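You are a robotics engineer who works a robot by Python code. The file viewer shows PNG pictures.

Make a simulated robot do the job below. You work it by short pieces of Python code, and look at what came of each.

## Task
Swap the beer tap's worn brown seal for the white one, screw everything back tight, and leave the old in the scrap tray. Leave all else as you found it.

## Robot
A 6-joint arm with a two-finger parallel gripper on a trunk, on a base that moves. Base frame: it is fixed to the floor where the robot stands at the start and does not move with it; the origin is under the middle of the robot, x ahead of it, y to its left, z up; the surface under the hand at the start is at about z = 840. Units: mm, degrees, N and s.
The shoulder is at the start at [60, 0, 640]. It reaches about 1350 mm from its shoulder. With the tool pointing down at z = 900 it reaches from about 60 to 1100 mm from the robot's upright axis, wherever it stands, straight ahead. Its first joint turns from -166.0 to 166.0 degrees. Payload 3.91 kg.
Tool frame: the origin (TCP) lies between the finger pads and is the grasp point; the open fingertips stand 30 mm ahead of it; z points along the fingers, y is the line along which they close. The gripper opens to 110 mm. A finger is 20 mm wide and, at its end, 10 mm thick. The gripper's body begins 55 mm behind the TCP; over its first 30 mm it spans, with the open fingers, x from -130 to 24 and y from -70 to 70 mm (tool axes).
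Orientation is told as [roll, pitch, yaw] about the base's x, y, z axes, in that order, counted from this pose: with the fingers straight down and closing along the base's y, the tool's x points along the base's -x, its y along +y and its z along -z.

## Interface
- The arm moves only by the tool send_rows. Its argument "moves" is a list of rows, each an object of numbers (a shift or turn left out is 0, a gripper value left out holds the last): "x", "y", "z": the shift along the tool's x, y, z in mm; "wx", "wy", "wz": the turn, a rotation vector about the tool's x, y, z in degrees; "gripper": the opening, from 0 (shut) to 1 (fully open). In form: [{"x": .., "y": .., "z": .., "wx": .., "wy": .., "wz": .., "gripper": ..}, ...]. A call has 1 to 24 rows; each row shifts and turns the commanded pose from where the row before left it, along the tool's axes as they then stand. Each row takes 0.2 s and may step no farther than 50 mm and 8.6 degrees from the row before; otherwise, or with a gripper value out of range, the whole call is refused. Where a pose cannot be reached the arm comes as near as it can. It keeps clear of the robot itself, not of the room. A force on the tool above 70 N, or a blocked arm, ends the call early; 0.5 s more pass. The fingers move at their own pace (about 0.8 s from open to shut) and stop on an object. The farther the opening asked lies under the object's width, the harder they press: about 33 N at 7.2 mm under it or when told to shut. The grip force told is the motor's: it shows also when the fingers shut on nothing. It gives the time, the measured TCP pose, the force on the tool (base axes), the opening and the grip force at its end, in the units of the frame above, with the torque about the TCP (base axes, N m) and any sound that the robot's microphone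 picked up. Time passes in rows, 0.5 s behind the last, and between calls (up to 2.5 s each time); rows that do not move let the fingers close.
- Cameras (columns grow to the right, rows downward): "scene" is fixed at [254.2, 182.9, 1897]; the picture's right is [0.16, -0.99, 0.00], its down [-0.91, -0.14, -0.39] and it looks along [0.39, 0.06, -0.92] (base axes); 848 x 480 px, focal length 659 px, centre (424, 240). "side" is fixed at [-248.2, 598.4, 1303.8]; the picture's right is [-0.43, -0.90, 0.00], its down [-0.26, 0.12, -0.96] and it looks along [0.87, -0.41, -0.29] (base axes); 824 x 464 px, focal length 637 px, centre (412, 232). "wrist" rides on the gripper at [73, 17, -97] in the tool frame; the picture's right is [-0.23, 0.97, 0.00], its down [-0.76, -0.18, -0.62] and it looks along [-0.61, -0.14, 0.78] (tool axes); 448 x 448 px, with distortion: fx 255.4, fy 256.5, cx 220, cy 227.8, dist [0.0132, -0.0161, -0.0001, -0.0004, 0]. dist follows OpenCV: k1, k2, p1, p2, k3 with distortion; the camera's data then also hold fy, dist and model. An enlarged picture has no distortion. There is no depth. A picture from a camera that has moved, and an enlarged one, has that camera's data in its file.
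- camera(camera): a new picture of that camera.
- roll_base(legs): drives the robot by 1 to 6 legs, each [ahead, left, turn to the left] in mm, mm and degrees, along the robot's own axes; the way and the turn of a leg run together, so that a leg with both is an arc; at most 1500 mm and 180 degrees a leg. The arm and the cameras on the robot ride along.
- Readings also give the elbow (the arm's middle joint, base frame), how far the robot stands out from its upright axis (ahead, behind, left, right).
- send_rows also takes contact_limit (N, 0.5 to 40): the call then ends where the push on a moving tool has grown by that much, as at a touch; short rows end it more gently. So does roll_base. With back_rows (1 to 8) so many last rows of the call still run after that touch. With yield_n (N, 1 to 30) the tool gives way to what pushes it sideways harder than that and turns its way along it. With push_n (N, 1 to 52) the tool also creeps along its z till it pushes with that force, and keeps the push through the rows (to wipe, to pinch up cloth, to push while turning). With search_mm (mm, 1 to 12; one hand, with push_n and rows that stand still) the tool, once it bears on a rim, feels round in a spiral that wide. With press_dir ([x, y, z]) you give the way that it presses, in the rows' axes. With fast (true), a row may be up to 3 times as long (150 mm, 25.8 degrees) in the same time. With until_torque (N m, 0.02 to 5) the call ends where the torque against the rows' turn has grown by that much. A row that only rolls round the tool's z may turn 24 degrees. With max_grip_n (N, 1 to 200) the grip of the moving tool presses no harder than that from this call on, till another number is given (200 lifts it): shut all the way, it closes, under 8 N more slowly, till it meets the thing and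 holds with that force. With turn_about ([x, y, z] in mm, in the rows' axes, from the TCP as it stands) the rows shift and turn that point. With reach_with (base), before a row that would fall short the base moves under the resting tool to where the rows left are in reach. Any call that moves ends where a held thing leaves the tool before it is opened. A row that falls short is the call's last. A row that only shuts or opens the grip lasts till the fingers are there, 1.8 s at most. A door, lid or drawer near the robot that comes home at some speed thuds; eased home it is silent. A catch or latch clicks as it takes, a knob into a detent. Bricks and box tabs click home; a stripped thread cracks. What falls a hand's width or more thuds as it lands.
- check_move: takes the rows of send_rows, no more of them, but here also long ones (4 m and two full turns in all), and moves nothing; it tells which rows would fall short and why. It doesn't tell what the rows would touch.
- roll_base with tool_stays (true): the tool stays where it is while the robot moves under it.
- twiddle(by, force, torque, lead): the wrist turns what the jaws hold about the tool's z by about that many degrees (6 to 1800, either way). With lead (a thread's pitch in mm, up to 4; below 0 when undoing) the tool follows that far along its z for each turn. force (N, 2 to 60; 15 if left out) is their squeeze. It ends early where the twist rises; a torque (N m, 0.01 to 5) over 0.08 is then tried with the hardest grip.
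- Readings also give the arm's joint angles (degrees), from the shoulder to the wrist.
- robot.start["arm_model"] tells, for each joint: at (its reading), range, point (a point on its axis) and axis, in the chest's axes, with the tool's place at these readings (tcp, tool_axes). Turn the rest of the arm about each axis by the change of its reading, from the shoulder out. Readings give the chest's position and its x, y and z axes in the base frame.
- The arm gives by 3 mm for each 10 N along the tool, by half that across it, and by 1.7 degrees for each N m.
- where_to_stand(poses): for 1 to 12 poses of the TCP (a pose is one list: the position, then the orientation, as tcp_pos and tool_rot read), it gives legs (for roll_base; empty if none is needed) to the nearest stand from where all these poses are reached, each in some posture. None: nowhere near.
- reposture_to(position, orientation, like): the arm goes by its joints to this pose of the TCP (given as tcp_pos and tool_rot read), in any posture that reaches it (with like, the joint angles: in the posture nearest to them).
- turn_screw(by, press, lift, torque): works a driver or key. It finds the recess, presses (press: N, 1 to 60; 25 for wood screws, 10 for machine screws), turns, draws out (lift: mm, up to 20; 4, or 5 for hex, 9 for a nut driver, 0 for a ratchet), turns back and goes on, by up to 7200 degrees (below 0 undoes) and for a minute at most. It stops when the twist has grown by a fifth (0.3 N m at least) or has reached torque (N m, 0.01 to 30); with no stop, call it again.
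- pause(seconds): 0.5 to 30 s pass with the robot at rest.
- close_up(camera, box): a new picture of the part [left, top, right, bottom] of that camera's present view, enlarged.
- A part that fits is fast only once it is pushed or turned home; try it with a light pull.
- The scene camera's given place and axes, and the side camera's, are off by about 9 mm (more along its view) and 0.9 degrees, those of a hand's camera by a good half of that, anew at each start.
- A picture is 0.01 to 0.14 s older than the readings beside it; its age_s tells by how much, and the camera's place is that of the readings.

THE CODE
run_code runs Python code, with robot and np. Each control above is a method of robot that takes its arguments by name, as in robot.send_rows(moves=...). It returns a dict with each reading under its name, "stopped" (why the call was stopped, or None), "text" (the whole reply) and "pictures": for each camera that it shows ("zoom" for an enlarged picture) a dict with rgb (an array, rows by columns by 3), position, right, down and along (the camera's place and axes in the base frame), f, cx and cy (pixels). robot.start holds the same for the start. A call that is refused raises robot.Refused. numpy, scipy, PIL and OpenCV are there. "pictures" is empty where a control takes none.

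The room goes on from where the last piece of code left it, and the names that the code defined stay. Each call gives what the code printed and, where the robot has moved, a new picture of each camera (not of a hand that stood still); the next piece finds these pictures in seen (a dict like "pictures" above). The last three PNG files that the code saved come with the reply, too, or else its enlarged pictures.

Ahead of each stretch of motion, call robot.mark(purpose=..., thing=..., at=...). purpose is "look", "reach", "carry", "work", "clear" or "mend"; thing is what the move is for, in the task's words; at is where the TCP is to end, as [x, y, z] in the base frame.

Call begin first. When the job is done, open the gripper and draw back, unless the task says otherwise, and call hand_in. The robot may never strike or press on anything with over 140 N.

Request:
begin()

```text
The code runs in /workdir/runs/start0.
clock: 0.0
tcp_pos: [398.8, 483.7, 1246.3]
tool_rot: [-0.2, 0.1, 0.0]
force: [0.1, 0.9, -1.0]
moment: [0.0, -0.01, -0.04]
opening: 110.0
gripper_force: 0.0
joint angles: [-55.0, 3.8, 0.0, 66.7, 0.0, 109.4, 55.0]
elbow: [107.4, 69.5, 1228.3]
robot x, y, heading: [-1.0, 1.4, -0.2]
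stands out: [531.0, 305.0, 553.0, 305.0]
chest position: [62.7, 1.2, 639.3]
chest axes: [[1.0, 0.0, -0.0022], [0.0, 1.0, -0.0018], [0.0022, 0.0018, 1.0]]
at 0 s; pictures: scene, wrist, side
```

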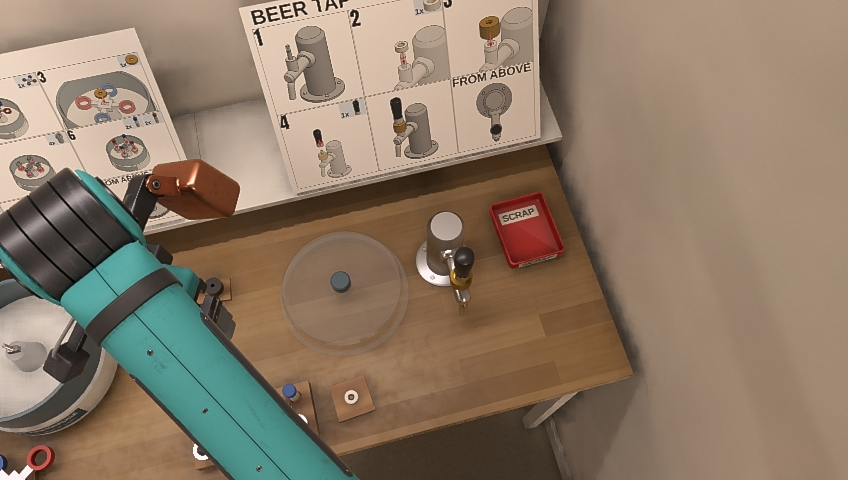

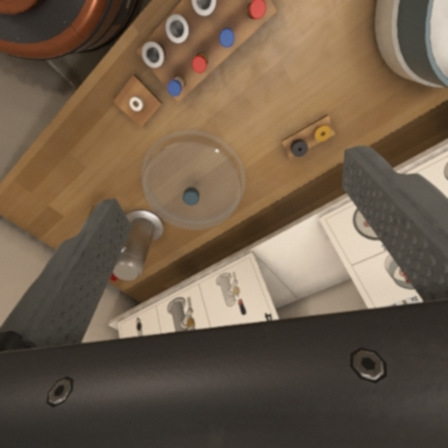

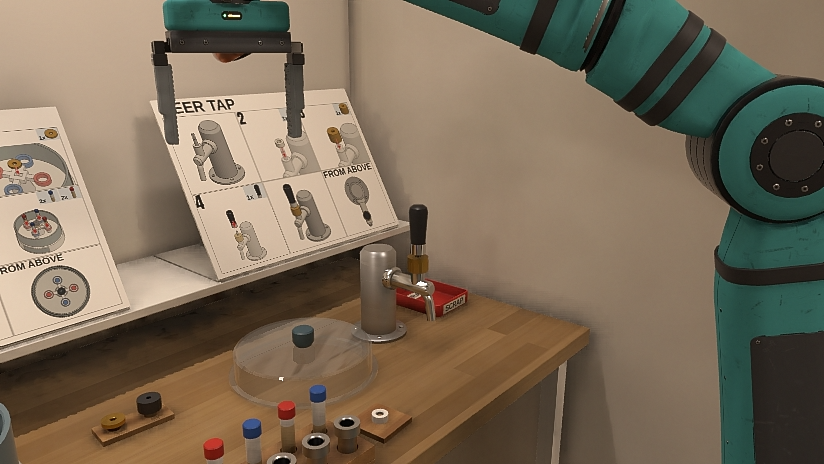

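```python
from PIL import Image
import json
def save(p,name):
    Image.fromarray(p['rgb']).save(name)
def zoom(cam,box,name):
    r=robot.close_up(camera=cam,box=box)
    p=r['pictures']['zoom']
    save(p,name)
    return p
z1=zoom('scene',[230,0,560,200],'a.png')
z2=zoom('scene',[400,195,520,325],'b.png')
z3=zoom('side',[340,190,480,350],'c.png')
print({k:v for k,v in z1.items() if k!='rgb'}, z1['rgb'].shape)
print(robot.start.keys())
print(robot.start['arm_model'])
for k,p in robot.start['pictures'].items(): print(k,{k:v for k,v in p.items() if k!='rgb'})
```

```text
{'position': array([ 254.2,  182.9, 1897. ]), 'right': array([ 0.1553, -0.9879,  0.    ]), 'down': array([-0.9097, -0.143 , -0.3898]), 'along': array([ 0.385 ,  0.0605, -0.9209]), 'f': 1582.5, 'cx': 493.6, 'cy': 576.0, 'age_s': 0.027} (480, 848, 3)
dict_keys(['stopped', 'text', 'clock', 'tcp_pos', 'tool_rot', 'force', 'moment', 'opening', 'gripper_force', 'joint angles', 'elbow', 'robot x, y, heading', 'stands out', 'chest position', 'chest axes', 'pictures', 'arm_model'])
{'at': [-55.05, 3.84, 0.0, 66.66, -0.04, 109.41, 55.03], 'range': [[-164.0, 164.0], [-84.0, 118.0], [0.0, 0.0], [2.0, 147.0], [-164.0, 164.0], [-115.0, 115.0], [-172.0, 172.0]], 'point': [[-1.1, -0.9, -149.3], [-1.4, -1.2, 0.7], [5.0, 8.3, 178.1], [46.4, 68.1, 589.3], [131.9, 190.6, 691.7], [332.6, 477.8, 816.9], [332.9, 478.0, 746.9]], 'axis': [[0.0022, 0.0018, -1.0], [-0.8196, 0.5729, -0.0008], [0.0, 0.0, 0.0], [-0.8196, 0.5729, -0.0008], [0.5393, 0.772, 0.3364], [-0.8195, 0.5731, -0.0014], [0.0036, 0.0027, -1.0]], 'slides': [False, False, False, False, False, False, False], 'tcp': [333.4, 478.4, 611.9], 'tool_axes': [[-1.0, 0.0, -0.0036], [-0.0001, 1.0, 0.0027], [0.0036, 0.0027, -1.0]]}
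scene {'position': array([ 254.2,  182.9, 1897. ]), 'right': array([ 0.1553, -0.9879,  0.    ]), 'down': array([-0.9097, -0.143 , -0.3898]), 'along': array([ 0.385 ,  0.0605, -0.9209]), 'f': 659.4, 'cx': 424.0, 'cy': 240.0, 'age_s': 0.027}
wrist {'position': array([ 326.1,  499.9, 1344.7]), 'right': array([ 2.269e-01,  9.740e-01, -1.000e-04]), 'down': array([ 0.7623, -0.1775,  0.6225]), 'along': array([ 0.6062, -0.1413, -0.7827]), 'f': 255.4, 'cx': 220.0, 'cy': 227.8, 'fy': 256.5, 'dist': array([ 0.0132, -0.0161, -0.0001, -0.0004,  0.    ]), 'model': 'radial', 'age_s': 0.031}
side {'position': array([-248.2,  598.4, 1303.8]), 'right': array([-0.4271, -0.9042,  0.    ]), 'down': array([-0.2613,  0.1234, -0.9573]), 'along': array([ 0.8656, -0.4089, -0.289 ]), 'f': 637.4, 'cx': 412.0, 'cy': 232.0, 'age_s': 0.021}
at 0 s; pictures: a.png, b.png, c.png
```

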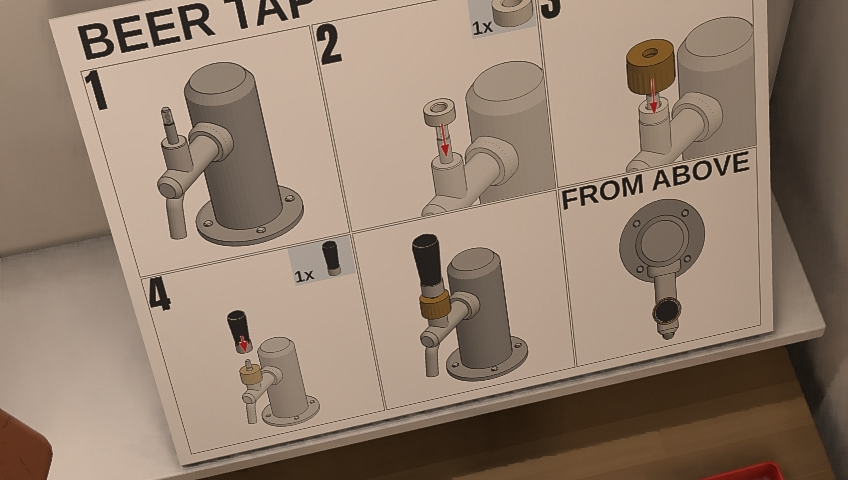

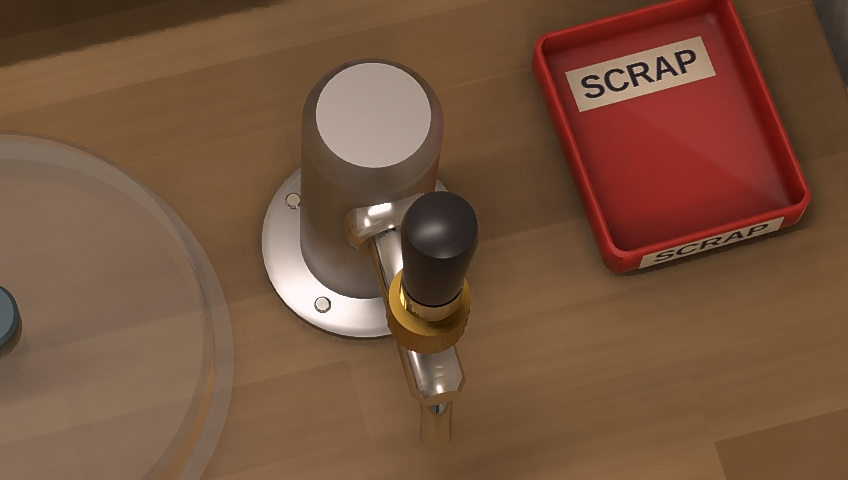

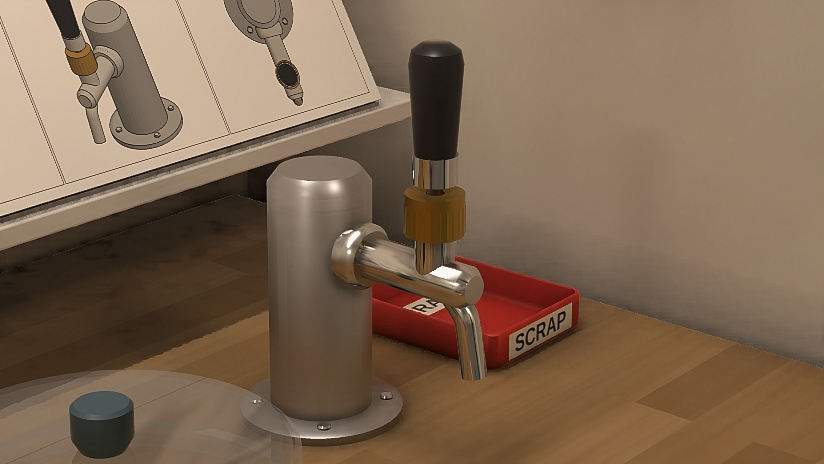

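```python
z1=zoom('side',[150,85,390,275],'a.png')
z2=zoom('scene',[380,0,540,100],'b.png')
z3=zoom('scene',[255,15,385,110],'c.png')
```

```text
at 0 s; pictures: a.png, b.png, c.png
```

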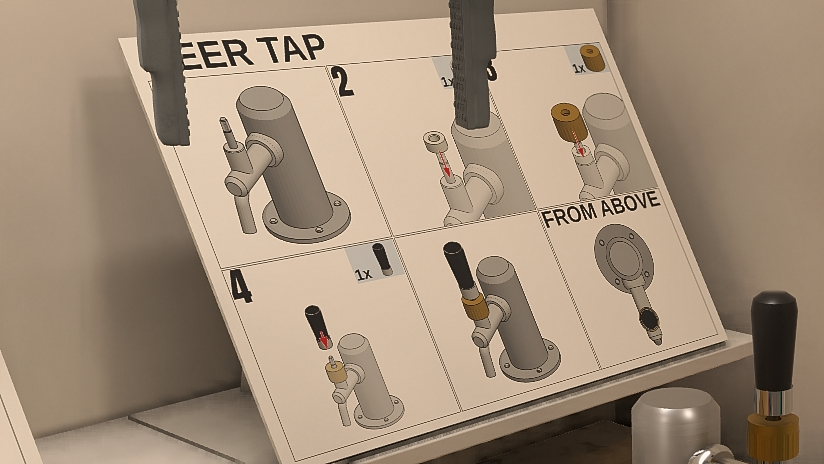

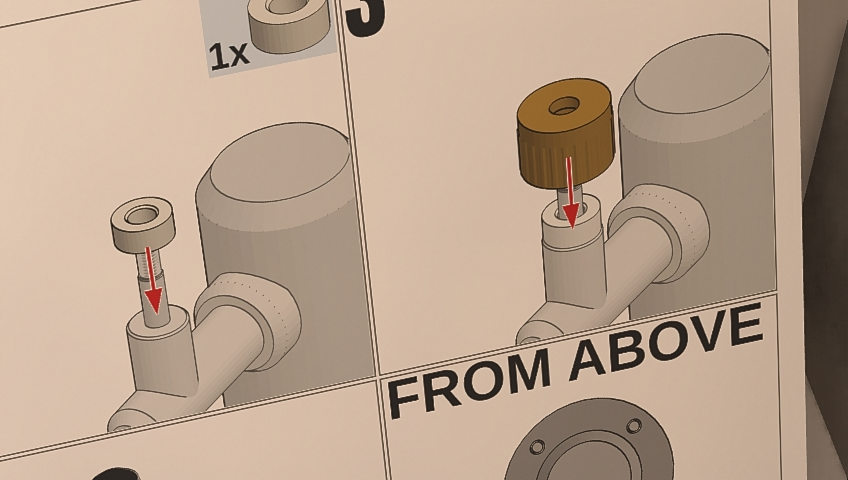

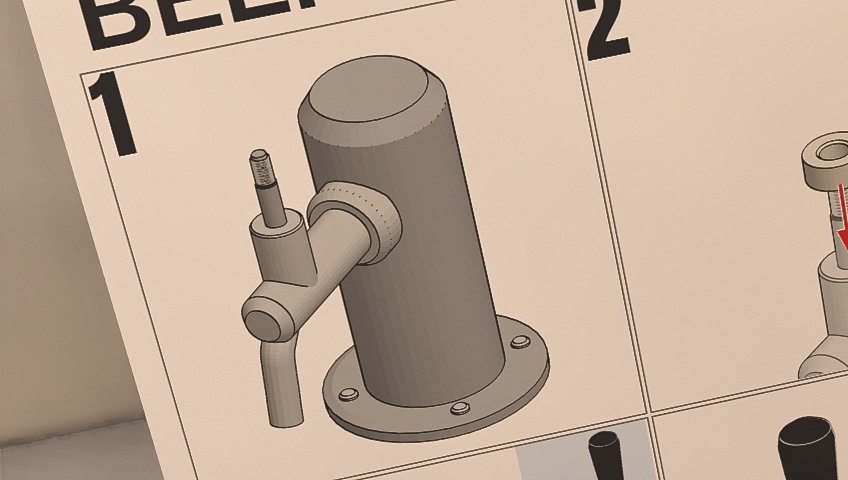

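```python
zs_seal=zoom('scene',[311,357,391,437],'a.png')
zd_seal=zoom('side',[341,380,419,458],'b.png')
zd_tap=zoom('side',[378,200,458,300],'c.png')
for z in (zs_seal,zd_seal,zd_tap): print({k:v for k,v in z.items() if k!='rgb'})
```

```text
{'position': array([ 254.2,  182.9, 1897. ]), 'right': array([ 0.1553, -0.9879,  0.    ]), 'down': array([-0.9097, -0.143 , -0.3898]), 'along': array([ 0.385 ,  0.0605, -0.9209]), 'f': 3956.4, 'cx': 862.0, 'cy': -702.0, 'age_s': 0.027}
{'position': array([-248.2,  598.4, 1303.8]), 'right': array([-0.4271, -0.9042,  0.    ]), 'down': array([-0.2613,  0.1234, -0.9573]), 'along': array([ 0.8656, -0.4089, -0.289 ]), 'f': 3791.8, 'cx': 602.4, 'cy': -880.4, 'age_s': 0.021}
{'position': array([-248.2,  598.4, 1303.8]), 'right': array([-0.4271, -0.9042,  0.    ]), 'down': array([-0.2613,  0.1234, -0.9573]), 'along': array([ 0.8656, -0.4089, -0.289 ]), 'f': 2957.6, 'cx': 384.2, 'cy': 148.5, 'age_s': 0.021}
at 0 s; pictures: a.png, b.png, c.png
```

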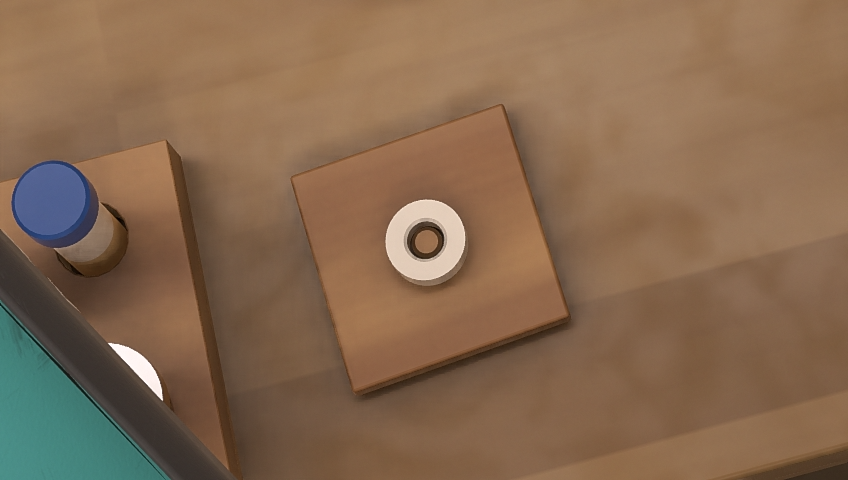

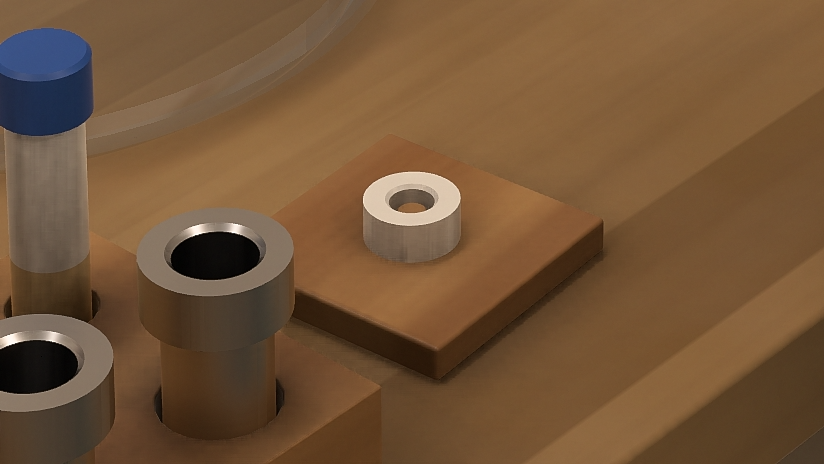

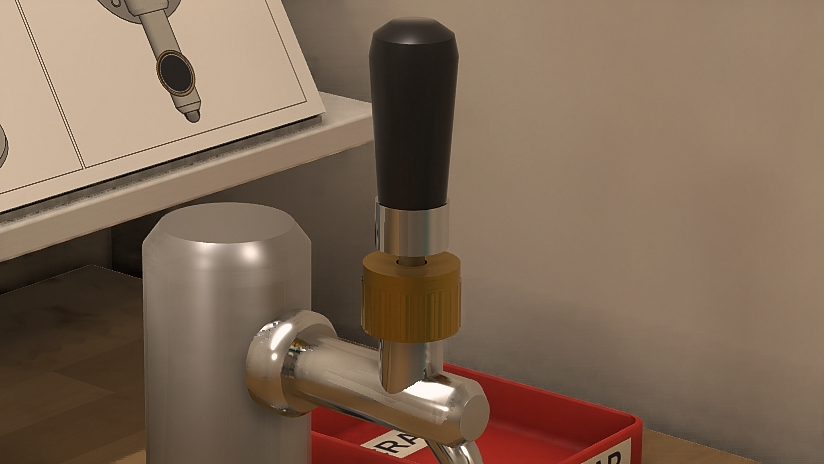

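```python
import cv2
from scipy.spatial.transform import Rotation as Rot
def ray(p,u,v):
    if 'dist' in p and p.get('dist') is not None:
        K=np.array([[p['f'],0,p['cx']],[0,p['fy'],p['cy']],[0,0,1]])
        x,y=cv2.undistortPoints(np.array([[[u,v]]],float),K,np.array(p['dist']))[0,0]
    else:
        x=(u-p['cx'])/p['f']; y=(v-p['cy'])/p.get('fy',p['f'])
    d=np.array(p['along'])+x*np.array(p['right'])+y*np.array(p['down'])
    return np.array(p['position'],float), d/np.linalg.norm(d)
def tri(*rs):
    A=np.zeros((3,3));b=np.zeros(3)
    for o,d in rs:
        M=np.eye(3)-np.outer(d,d);A+=M;b+=M@o
    X=np.linalg.solve(A,b)
    return X,[round(float(np.linalg.norm(np.cross(X-o,d))),2) for o,d in rs]
def onz(r,z):
    o,d=r; return o+d*(z-o[2])/d[2]
def proj(p,X):
    d=np.array(X,float)-p['position']
    z=d@p['along']
    return np.array([p['cx']+p['f']*(d@p['right'])/z, p['cy']+p.get('fy',p['f'])*(d@p['down'])/z])
np.set_printoptions(precision=2,suppress=True)
print('seal top',tri(ray(zs_seal,425.5,240),ray(zd_seal,412,198)))
zs_tap=zoom('scene',[420,235,500,315],'a.png')
print({k:v for k,v in zs_tap.items() if k!='rgb'})
w0=zoom('wrist',[100,70,180,150],'b.png')
w1=zoom('wrist',[90,195,190,295],'c.png')
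print({k:v for k,v in w0.items() if k!='rgb'})
```

```text
seal top (array([413.18, 326.97, 845.02]), [3.97, 3.97])
{'position': array([ 254.2,  182.9, 1897. ]), 'right': array([ 0.16, -0.99,  0.  ]), 'down': array([-0.91, -0.14, -0.39]), 'along': array([ 0.39,  0.06, -0.92]), 'f': 3956.4, 'cx': 208.0, 'cy': 30.0, 'age_s': 0.027}
{'position': array([ 326.1,  499.9, 1344.7]), 'right': array([ 0.23,  0.97, -0.  ]), 'down': array([ 0.76, -0.18,  0.62]), 'along': array([ 0.61, -0.14, -0.78]), 'f': 1433.1, 'cx': 671.4, 'cy': 880.3, 'age_s': 0.031}
at 0 s; pictures: a.png, b.png, c.png
```

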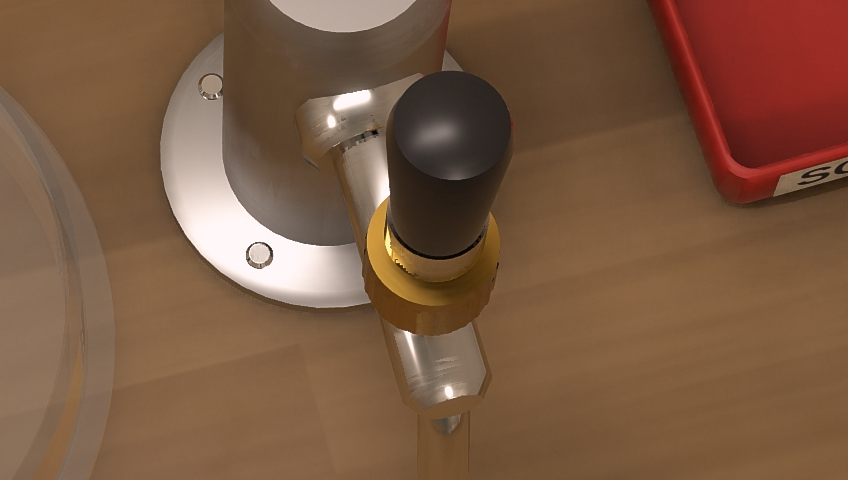

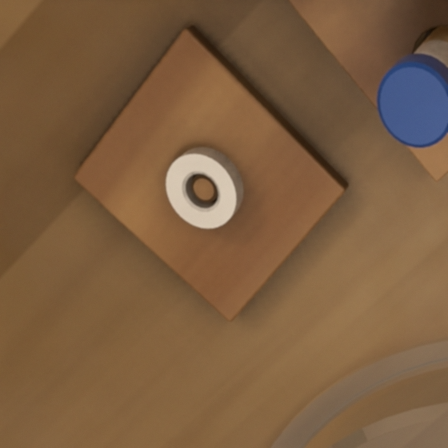

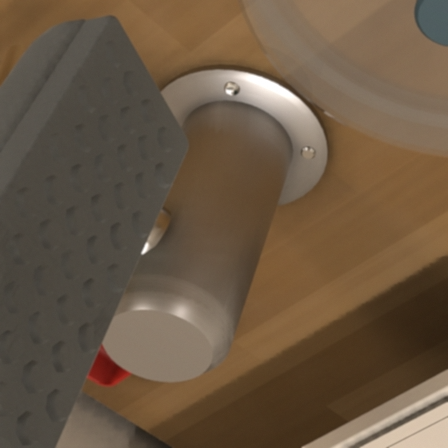

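```python
print('handle top',tri(ray(zs_tap,452,125),ray(zd_tap,414,31)))
print('nut top',tri(ray(zs_tap,433,243),ray(zd_tap,411.5,264)))
print('seal',tri(ray(zs_seal,425.5,240),ray(zd_seal,412,198),ray(w0,201,190.5)))
print('seal',tri(ray(zs_seal,425.5,240),ray(w0,201,190.5)),tri(ray(zd_seal,412,198),ray(w0,201,190.5)))
g_side=zoom('side',[140,0,320,160],'a.png')
g_sc=zoom('scene',[20,230,260,400],'b.png')
g_w=zoom('wrist',[0,0,448,448],'c.png')
for z in (g_side,g_sc,g_w): print({k:v for k,v in z.items() if k!='rgb'})
```

```text
handle top (array([ 592.69,  184.28, 1059.89]), [5.63, 5.63])
nut top (array([593.38, 184.51, 979.15]), [5.72, 5.72])
seal (array([407.56, 327.59, 848.24]), [5.54, 5.52, 5.8])
seal (array([407.61, 324.17, 838.86]), [4.44, 4.44]) (array([400.86, 333.29, 856.08]), [2.82, 2.82])
{'position': array([-248.2,  598.4, 1303.8]), 'right': array([-0.43, -0.9 ,  0.  ]), 'down': array([-0.26,  0.12, -0.96]), 'along': array([ 0.87, -0.41, -0.29]), 'f': 1848.5, 'cx': 939.8, 'cy': 672.8, 'age_s': 0.021}
{'position': array([ 254.2,  182.9, 1897. ]), 'right': array([ 0.16, -0.99,  0.  ]), 'down': array([-0.91, -0.14, -0.39]), 'along': array([ 0.39,  0.06, -0.92]), 'f': 1861.8, 'cx': 1197.2, 'cy': 28.2, 'age_s': 0.027}
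{'position': array([ 326.1,  499.9, 1344.7]), 'right': array([ 0.23,  0.97, -0.  ]), 'down': array([ 0.76, -0.18,  0.62]), 'along': array([ 0.61, -0.14, -0.78]), 'f': 250.0, 'cx': 219.3, 'cy': 227.9, 'age_s': 0.031}
at 0 s; pictures: a.png, b.png, c.png
```

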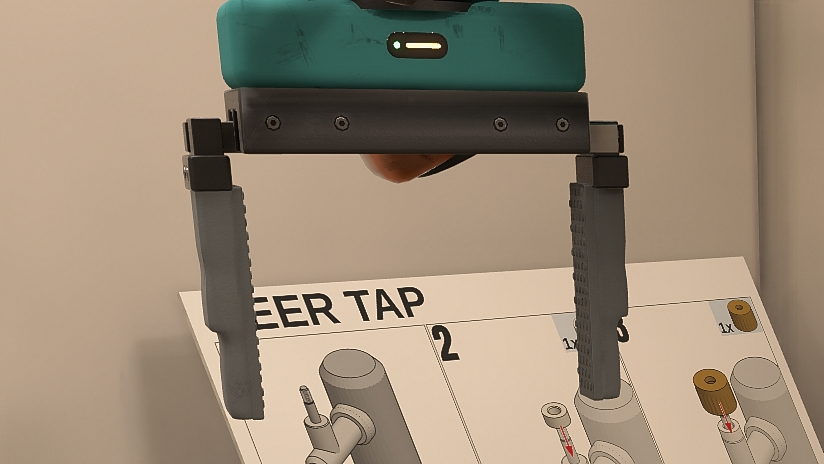

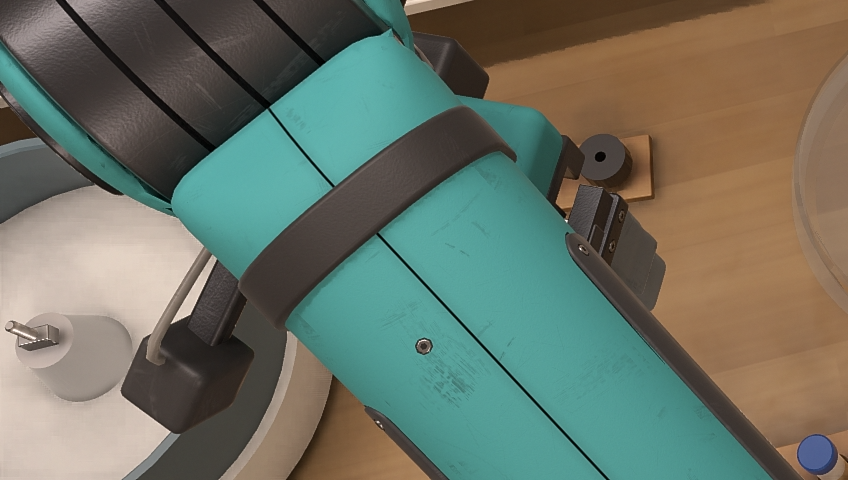

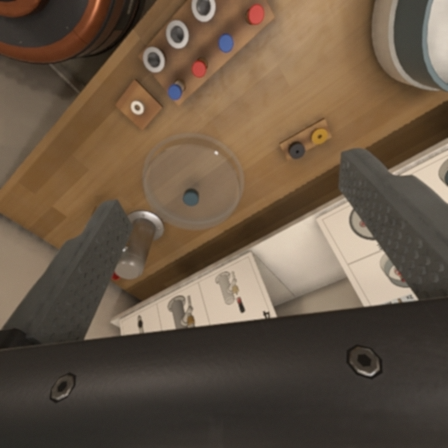

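```python
S=robot.start['pictures']['scene'];D=robot.start['pictures']['side'];W=robot.start['pictures']['wrist']
pts={'board BL':((295,192),(220,280)),'board BR':((541,138),(398,225)),'board TL':((240,8),(150,100)),
'table corner':((633,375),(590,328)),'col top':((445.5,226),(377,248.5)),'lid knob':((340.5,280),(303,329)),
'shelf corner':((562,137),(410,222)),'tray FR':((565,249),(467,290))}
for k,(a,b) in pts.items(): print(k,tri(ray(S,*a),ray(D,*b)))
for uv in [(490,205),(542,192),(565,249),(510,266),(527,230)]: print(onz(ray(S,*uv),855))
print('lid',[onz(ray(S,*uv),835) for uv in [(408,293),(346,354),(281,293)]])
print('table edge',[onz(ray(S,*uv),830) for uv in [(340,453),(633,375),(548,150)]])
# gripper fingertips in the side camera
tcp=np.array(robot.start['tcp_pos'])
for s in (1,-1):
  for dx in (-10,10):
    print(s,dx,proj(g_side,tcp+[dx,55*s,-30]),proj(g_side,tcp+[dx,65*s,-30]))
za=zoom('side',[135,85,213,163],'a.png')
zb=zoom('side',[255,80,333,158],'b.png')
for z in (za,zb): print({k:v for k,v in z.items() if k in('f','cx','cy')})
```

```text
board BL (array([703.84, 469.1 , 948.45]), [5.44, 5.44])
board BR (array([872.21,  89.12, 944.89]), [10.28, 10.28])
board TL (array([ 837.96,  529.77, 1210.07]), [7.35, 7.35])
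table corner (array([ 523.48, -112.71,  828.51]), [7.01, 7.01])
col top (array([671.63, 220.34, 974.2 ]), [6.54, 6.54])
lid knob (array([584.54, 374.96, 898.59]), [5.38, 5.38])
shelf corner (array([880.99,  56.09, 944.66]), [12.33, 12.33])
tray FR (array([718.32,  17.25, 849.17]), [8.65, 8.65])
[773.72 147.26 855.  ]
[813.43  59.29 855.  ]
[710.72  11.12 855.  ]
[665.3  100.56 855.  ]
[735.98  78.53 855.  ]
lid [array([597.83, 264.29, 835.  ]), array([479.17, 346.92, 835.  ]), array([564.47, 476.49, 835.  ])]
table edge [array([326.94, 325.76, 830.  ]), array([ 518.61, -117.67,  830.  ]), array([916.23,  52.85, 830.  ])]
1 -10 [269.14 395.87] [236.55 397.79]
1 10 [262.38 388.  ] [230.66 389.82]
-1 -10 [600.41 376.31] [628.25 374.67]
-1 10 [585.46 369.49] [612.68 367.93]
{'f': 3791.8, 'cx': 1827.8, 'cy': 874.5}
{'f': 3791.8, 'cx': 1113.9, 'cy': 904.2}
at 0 s; pictures: a.png, b.png
```

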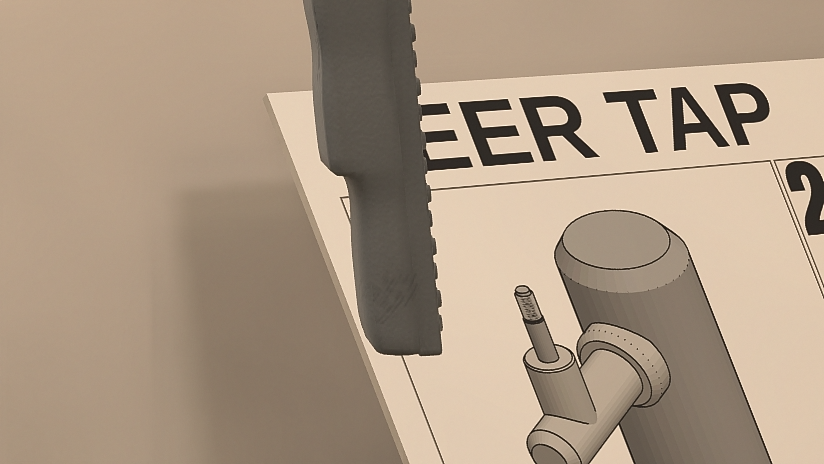

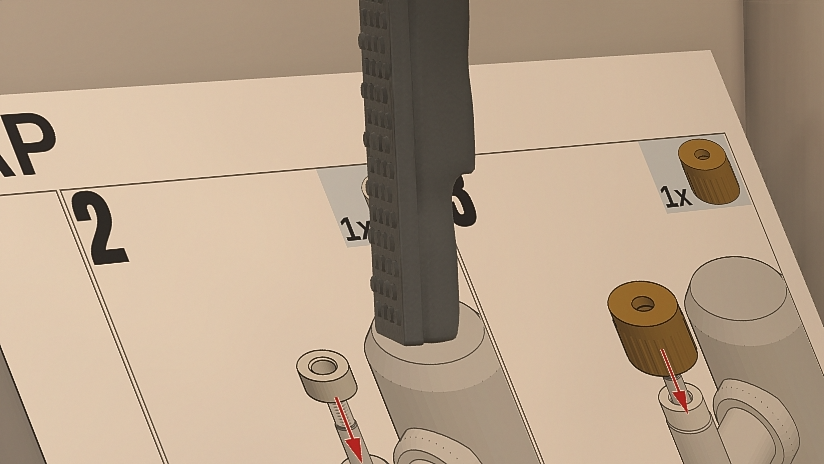

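```python
from scipy.interpolate import PchipInterpolator
R0=np.diag([-1.,1,-1])
def Rof(rpy): return Rot.from_euler('xyz',rpy,degrees=True).as_matrix()@R0
last=dict(robot.start)
log=[]
def show(r):
    global last
    last=r; log.append({k:v for k,v in r.items() if k!='pictures'})
    print('\n'.join(l for l in r['text'].split('\n') if not l.startswith(('elbow','robot x','stands','chest'))))
    return r
def rows_for(poses,grips,p0=None,Rs=None):
    p=np.array(last['tcp_pos'] if p0 is None else p0,float); R=Rof(last['tool_rot']) if Rs is None else Rs
    rows=[]
    for (q,Q),g in zip(poses,grips):
        d=R.T@(q-p); w=Rot.from_matrix(R.T@Q).as_rotvec(degrees=True)
        row=dict(x=float(d[0]),y=float(d[1]),z=float(d[2]),wx=float(w[0]),wy=float(w[1]),wz=float(w[2]))
        if g is not None: row['gripper']=float(g)
        rows.append(row); p,R=q,Q
    return rows
def rounded(P,rad):
    P=[np.array(p,float) for p in P]; out=[P[0]]
    for i in range(1,len(P)-1):
        a,b,c=P[i-1],P[i],P[i+1]
        la,lc=np.linalg.norm(b-a),np.linalg.norm(c-b)
        ra=min(rad,la*(1 if i==1 else .5)); rc=min(rad,lc*(1 if i==len(P)-2 else .5))
        s,e=b+(a-b)/la*ra,b+(c-b)/lc*rc
        for t in np.linspace(0,1,15): out.append((1-t)**2*s+2*t*(1-t)*b+t*t*e)
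    out.append(P[-1]); return np.array(out)
def plan(way,rpy,open_mm=None,step=38,rad=40,nmin=3,gspan=(0,1),rspan=(0,1)):
    p0=np.array(last['tcp_pos'],float); Ra=Rof(last['tool_rot']); Rb=Rof(rpy)
    C=rounded([p0]+list(way),rad); s=np.r_[0,np.cumsum(np.linalg.norm(np.diff(C,axis=0),axis=1))]
    w=Rot.from_matrix(Ra.T@Rb).as_rotvec(degrees=True)
    n=nmin
    while True:
        t=np.arange(n+1)/n; a=0.3
        u=np.where(t<a,t*t/(2*a*(1-a)),np.where(t>1-a,1-(1-t)**2/(2*a*(1-a)),(t-a/2)/(1-a)))
        ur=np.clip((u-rspan[0])/(rspan[1]-rspan[0]),0,1)
        if np.diff(u).max()*s[-1]<=step and np.diff(ur).max()*np.linalg.norm(w)<=8.3: break
        n+=1
    poses=[(np.array([np.interp(x*s[-1],s,C[:,k]) for k in range(3)]),Ra@Rot.from_rotvec(w*y,degrees=True).as_matrix()) for x,y in zip(u[1:],ur[1:])]
    grips=[None]*n
    if open_mm is not None:
        grips=[open_mm/110 if x>=gspan[0] else None for x in u[1:]]
    assert n<=24,n
    return rows_for(poses,grips)
def go(way,rpy,open_mm=None,step=38,rad=40,nmin=3,gspan=(0,1),rspan=(0,1),**kw):
    return show(robot.send_rows(moves=plan(way,rpy,open_mm,step,rad,nmin,gspan,rspan),**kw))
YAW=-26
rows=plan([[590,187,1135]],[0,0,YAW],50)
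print(len(rows),robot.check_move(moves=rows)['text'])
robot.mark(purpose='reach',thing='black tap handle',at=[590,187,1135])
r=show(robot.send_rows(moves=rows))
```

```text
14 every row is in reach
clock: 4.2
tcp_pos: [589.2, 184.6, 1136.0]
tool_rot: [0.2, -0.2, -25.8]
force: [-0.1, 0.5, 0.5]
moment: [-0.01, 0.02, 0.0]
opening: 49.7
gripper_force: 0.1
joint angles: [-19.3, -2.8, 0.0, 86.3, 0.0, 96.1, 45.1]
joints allow a turn about the tool's z of: [120.0, -210.0]
at 4 s; pictures: scene, wrist, side
```

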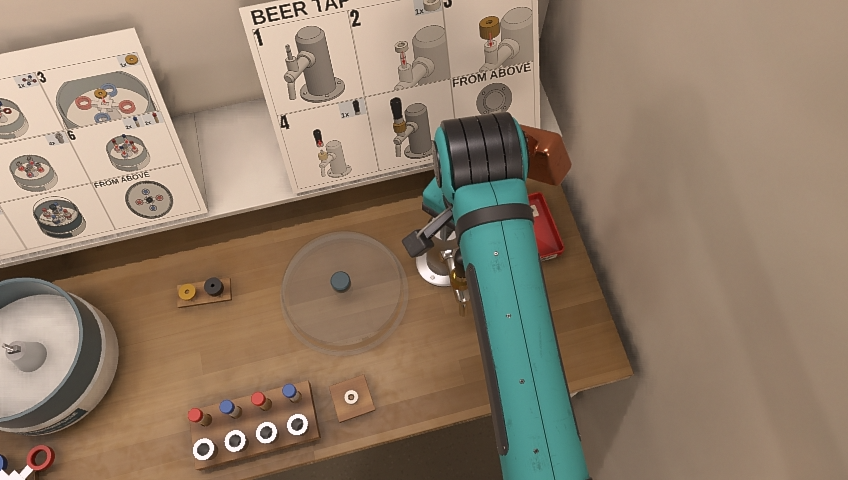

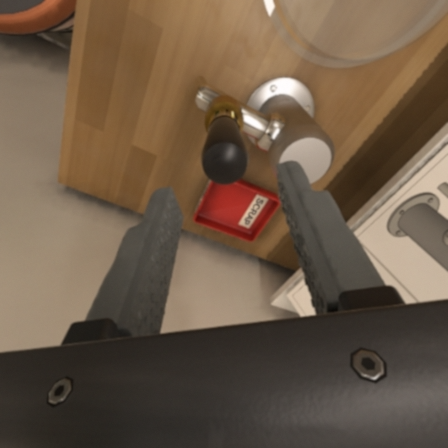

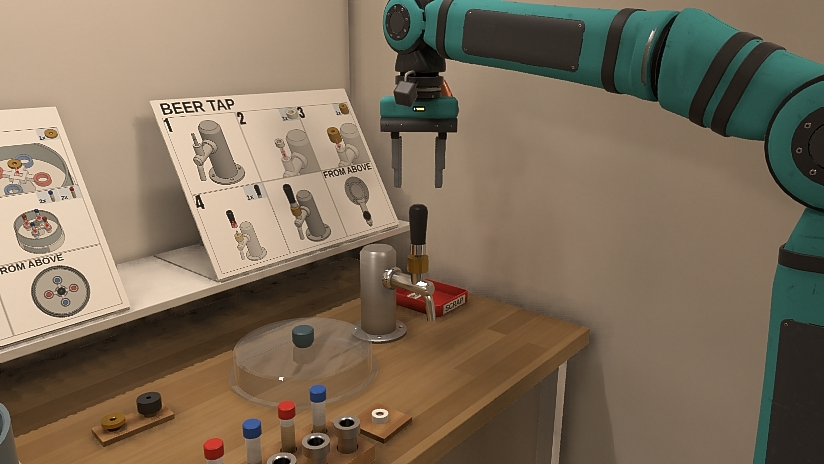

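```python
P1=dict(last); W1=seen['wrist']; S1=seen['scene']
def info(z): print({k:(v.tolist() if hasattr(v,'tolist') else v) for k,v in z.items() if k!='rgb'})
def big(p,name,k=2,marks=None):
    im=cv2.resize(p['rgb'],None,fx=k,fy=k,interpolation=cv2.INTER_CUBIC)
    if marks is not None:
        for X in marks:
            u=(proj(p,X)+0.0)*k; cv2.circle(im,(int(round(u[0]-.5)),int(round(u[1]-.5))),1,(0,255,0),-1)
    Image.fromarray(im).save(name)
w1a=zoom('wrist',[140,70,340,270],'a.png'); big(w1a,'a.png')
d1=zoom('side',[380,160,458,238],'b.png')
w1b=zoom('wrist',[175,90,275,190],'c.png'); big(w1b,'c.png')
for z in (w1a,d1,w1b): info(z)
```

```text
{'position': [529.7, 230.1, 1231.0], 'right': [0.6292, 0.7773, 0.004], 'down': [0.6048, -0.4929, 0.6255], 'along': [0.4882, -0.3912, -0.7802], 'f': 573.0, 'cx': 179.0, 'cy': 352.7, 'age_s': 0.032}
{'position': [-248.2, 598.4, 1303.8], 'right': [-0.4271, -0.9042, 0.0], 'down': [-0.2613, 0.1234, -0.9573], 'along': [0.8656, -0.4089, -0.289], 'f': 3791.8, 'cx': 370.4, 'cy': 428.3, 'age_s': 0.023}
{'position': [529.7, 230.1, 1231.0], 'right': [0.6292, 0.7773, 0.004], 'down': [0.6048, -0.4929, 0.6255], 'along': [0.4882, -0.3912, -0.7802], 'f': 1144.6, 'cx': 201.4, 'cy': 614.9, 'age_s': 0.032}
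at 4 s; pictures: a.png, b.png, c.png
```

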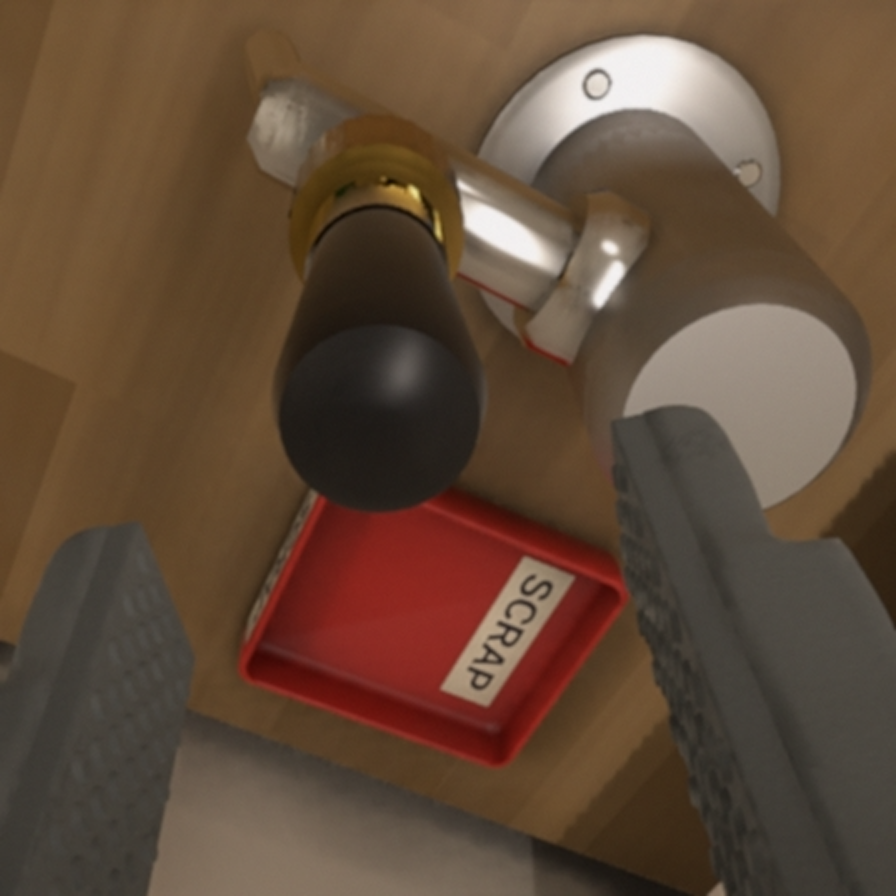

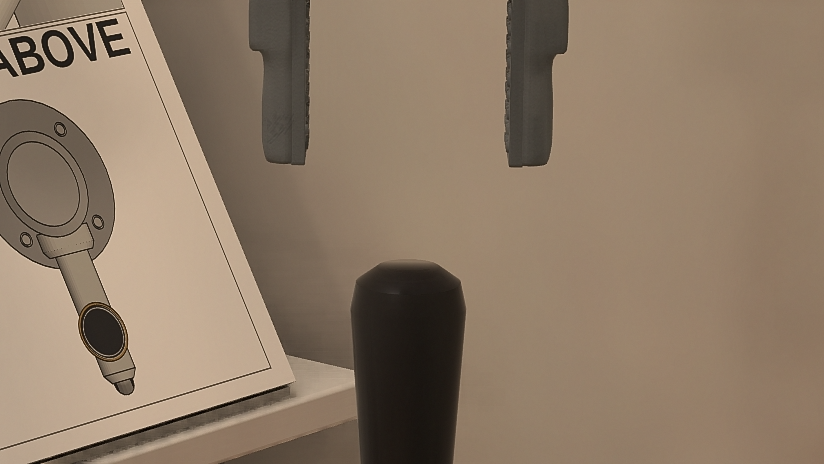

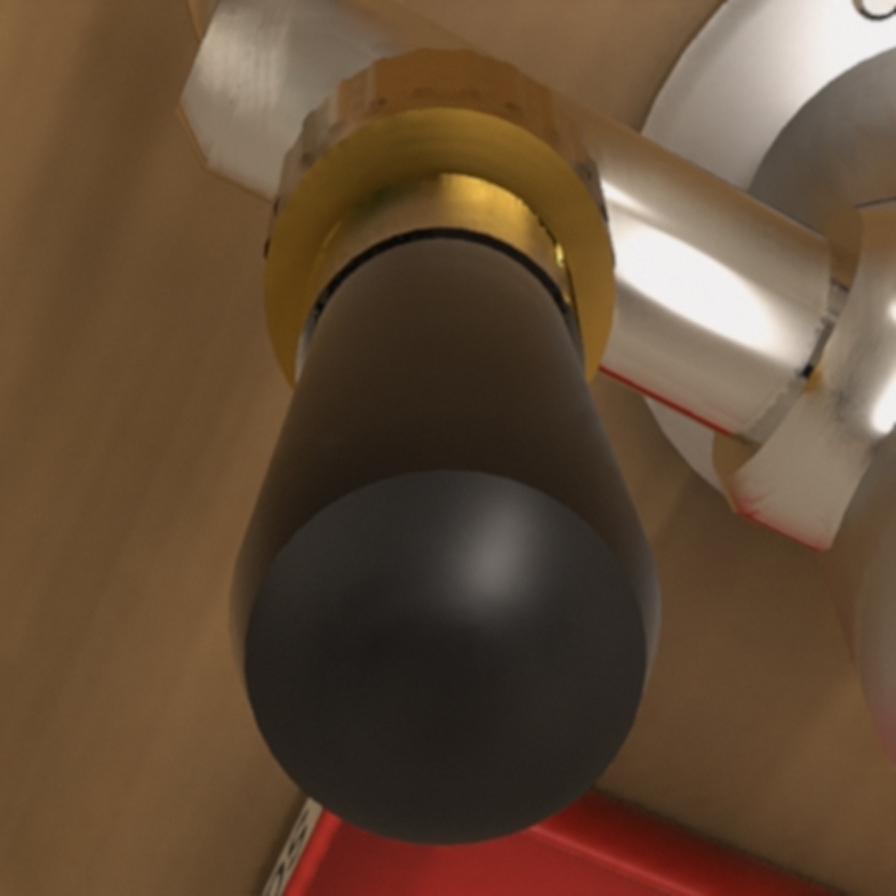

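```python
w1c=zoom('wrist',[235,70,345,180],'a.png'); big(w1c,'a.png')
d1b=zoom('side',[335,240,445,345],'b.png'); big(d1b,'b.png')
big(g_w,'c.png')
```

```text
at 4 s; pictures: a.png, b.png, c.png
```

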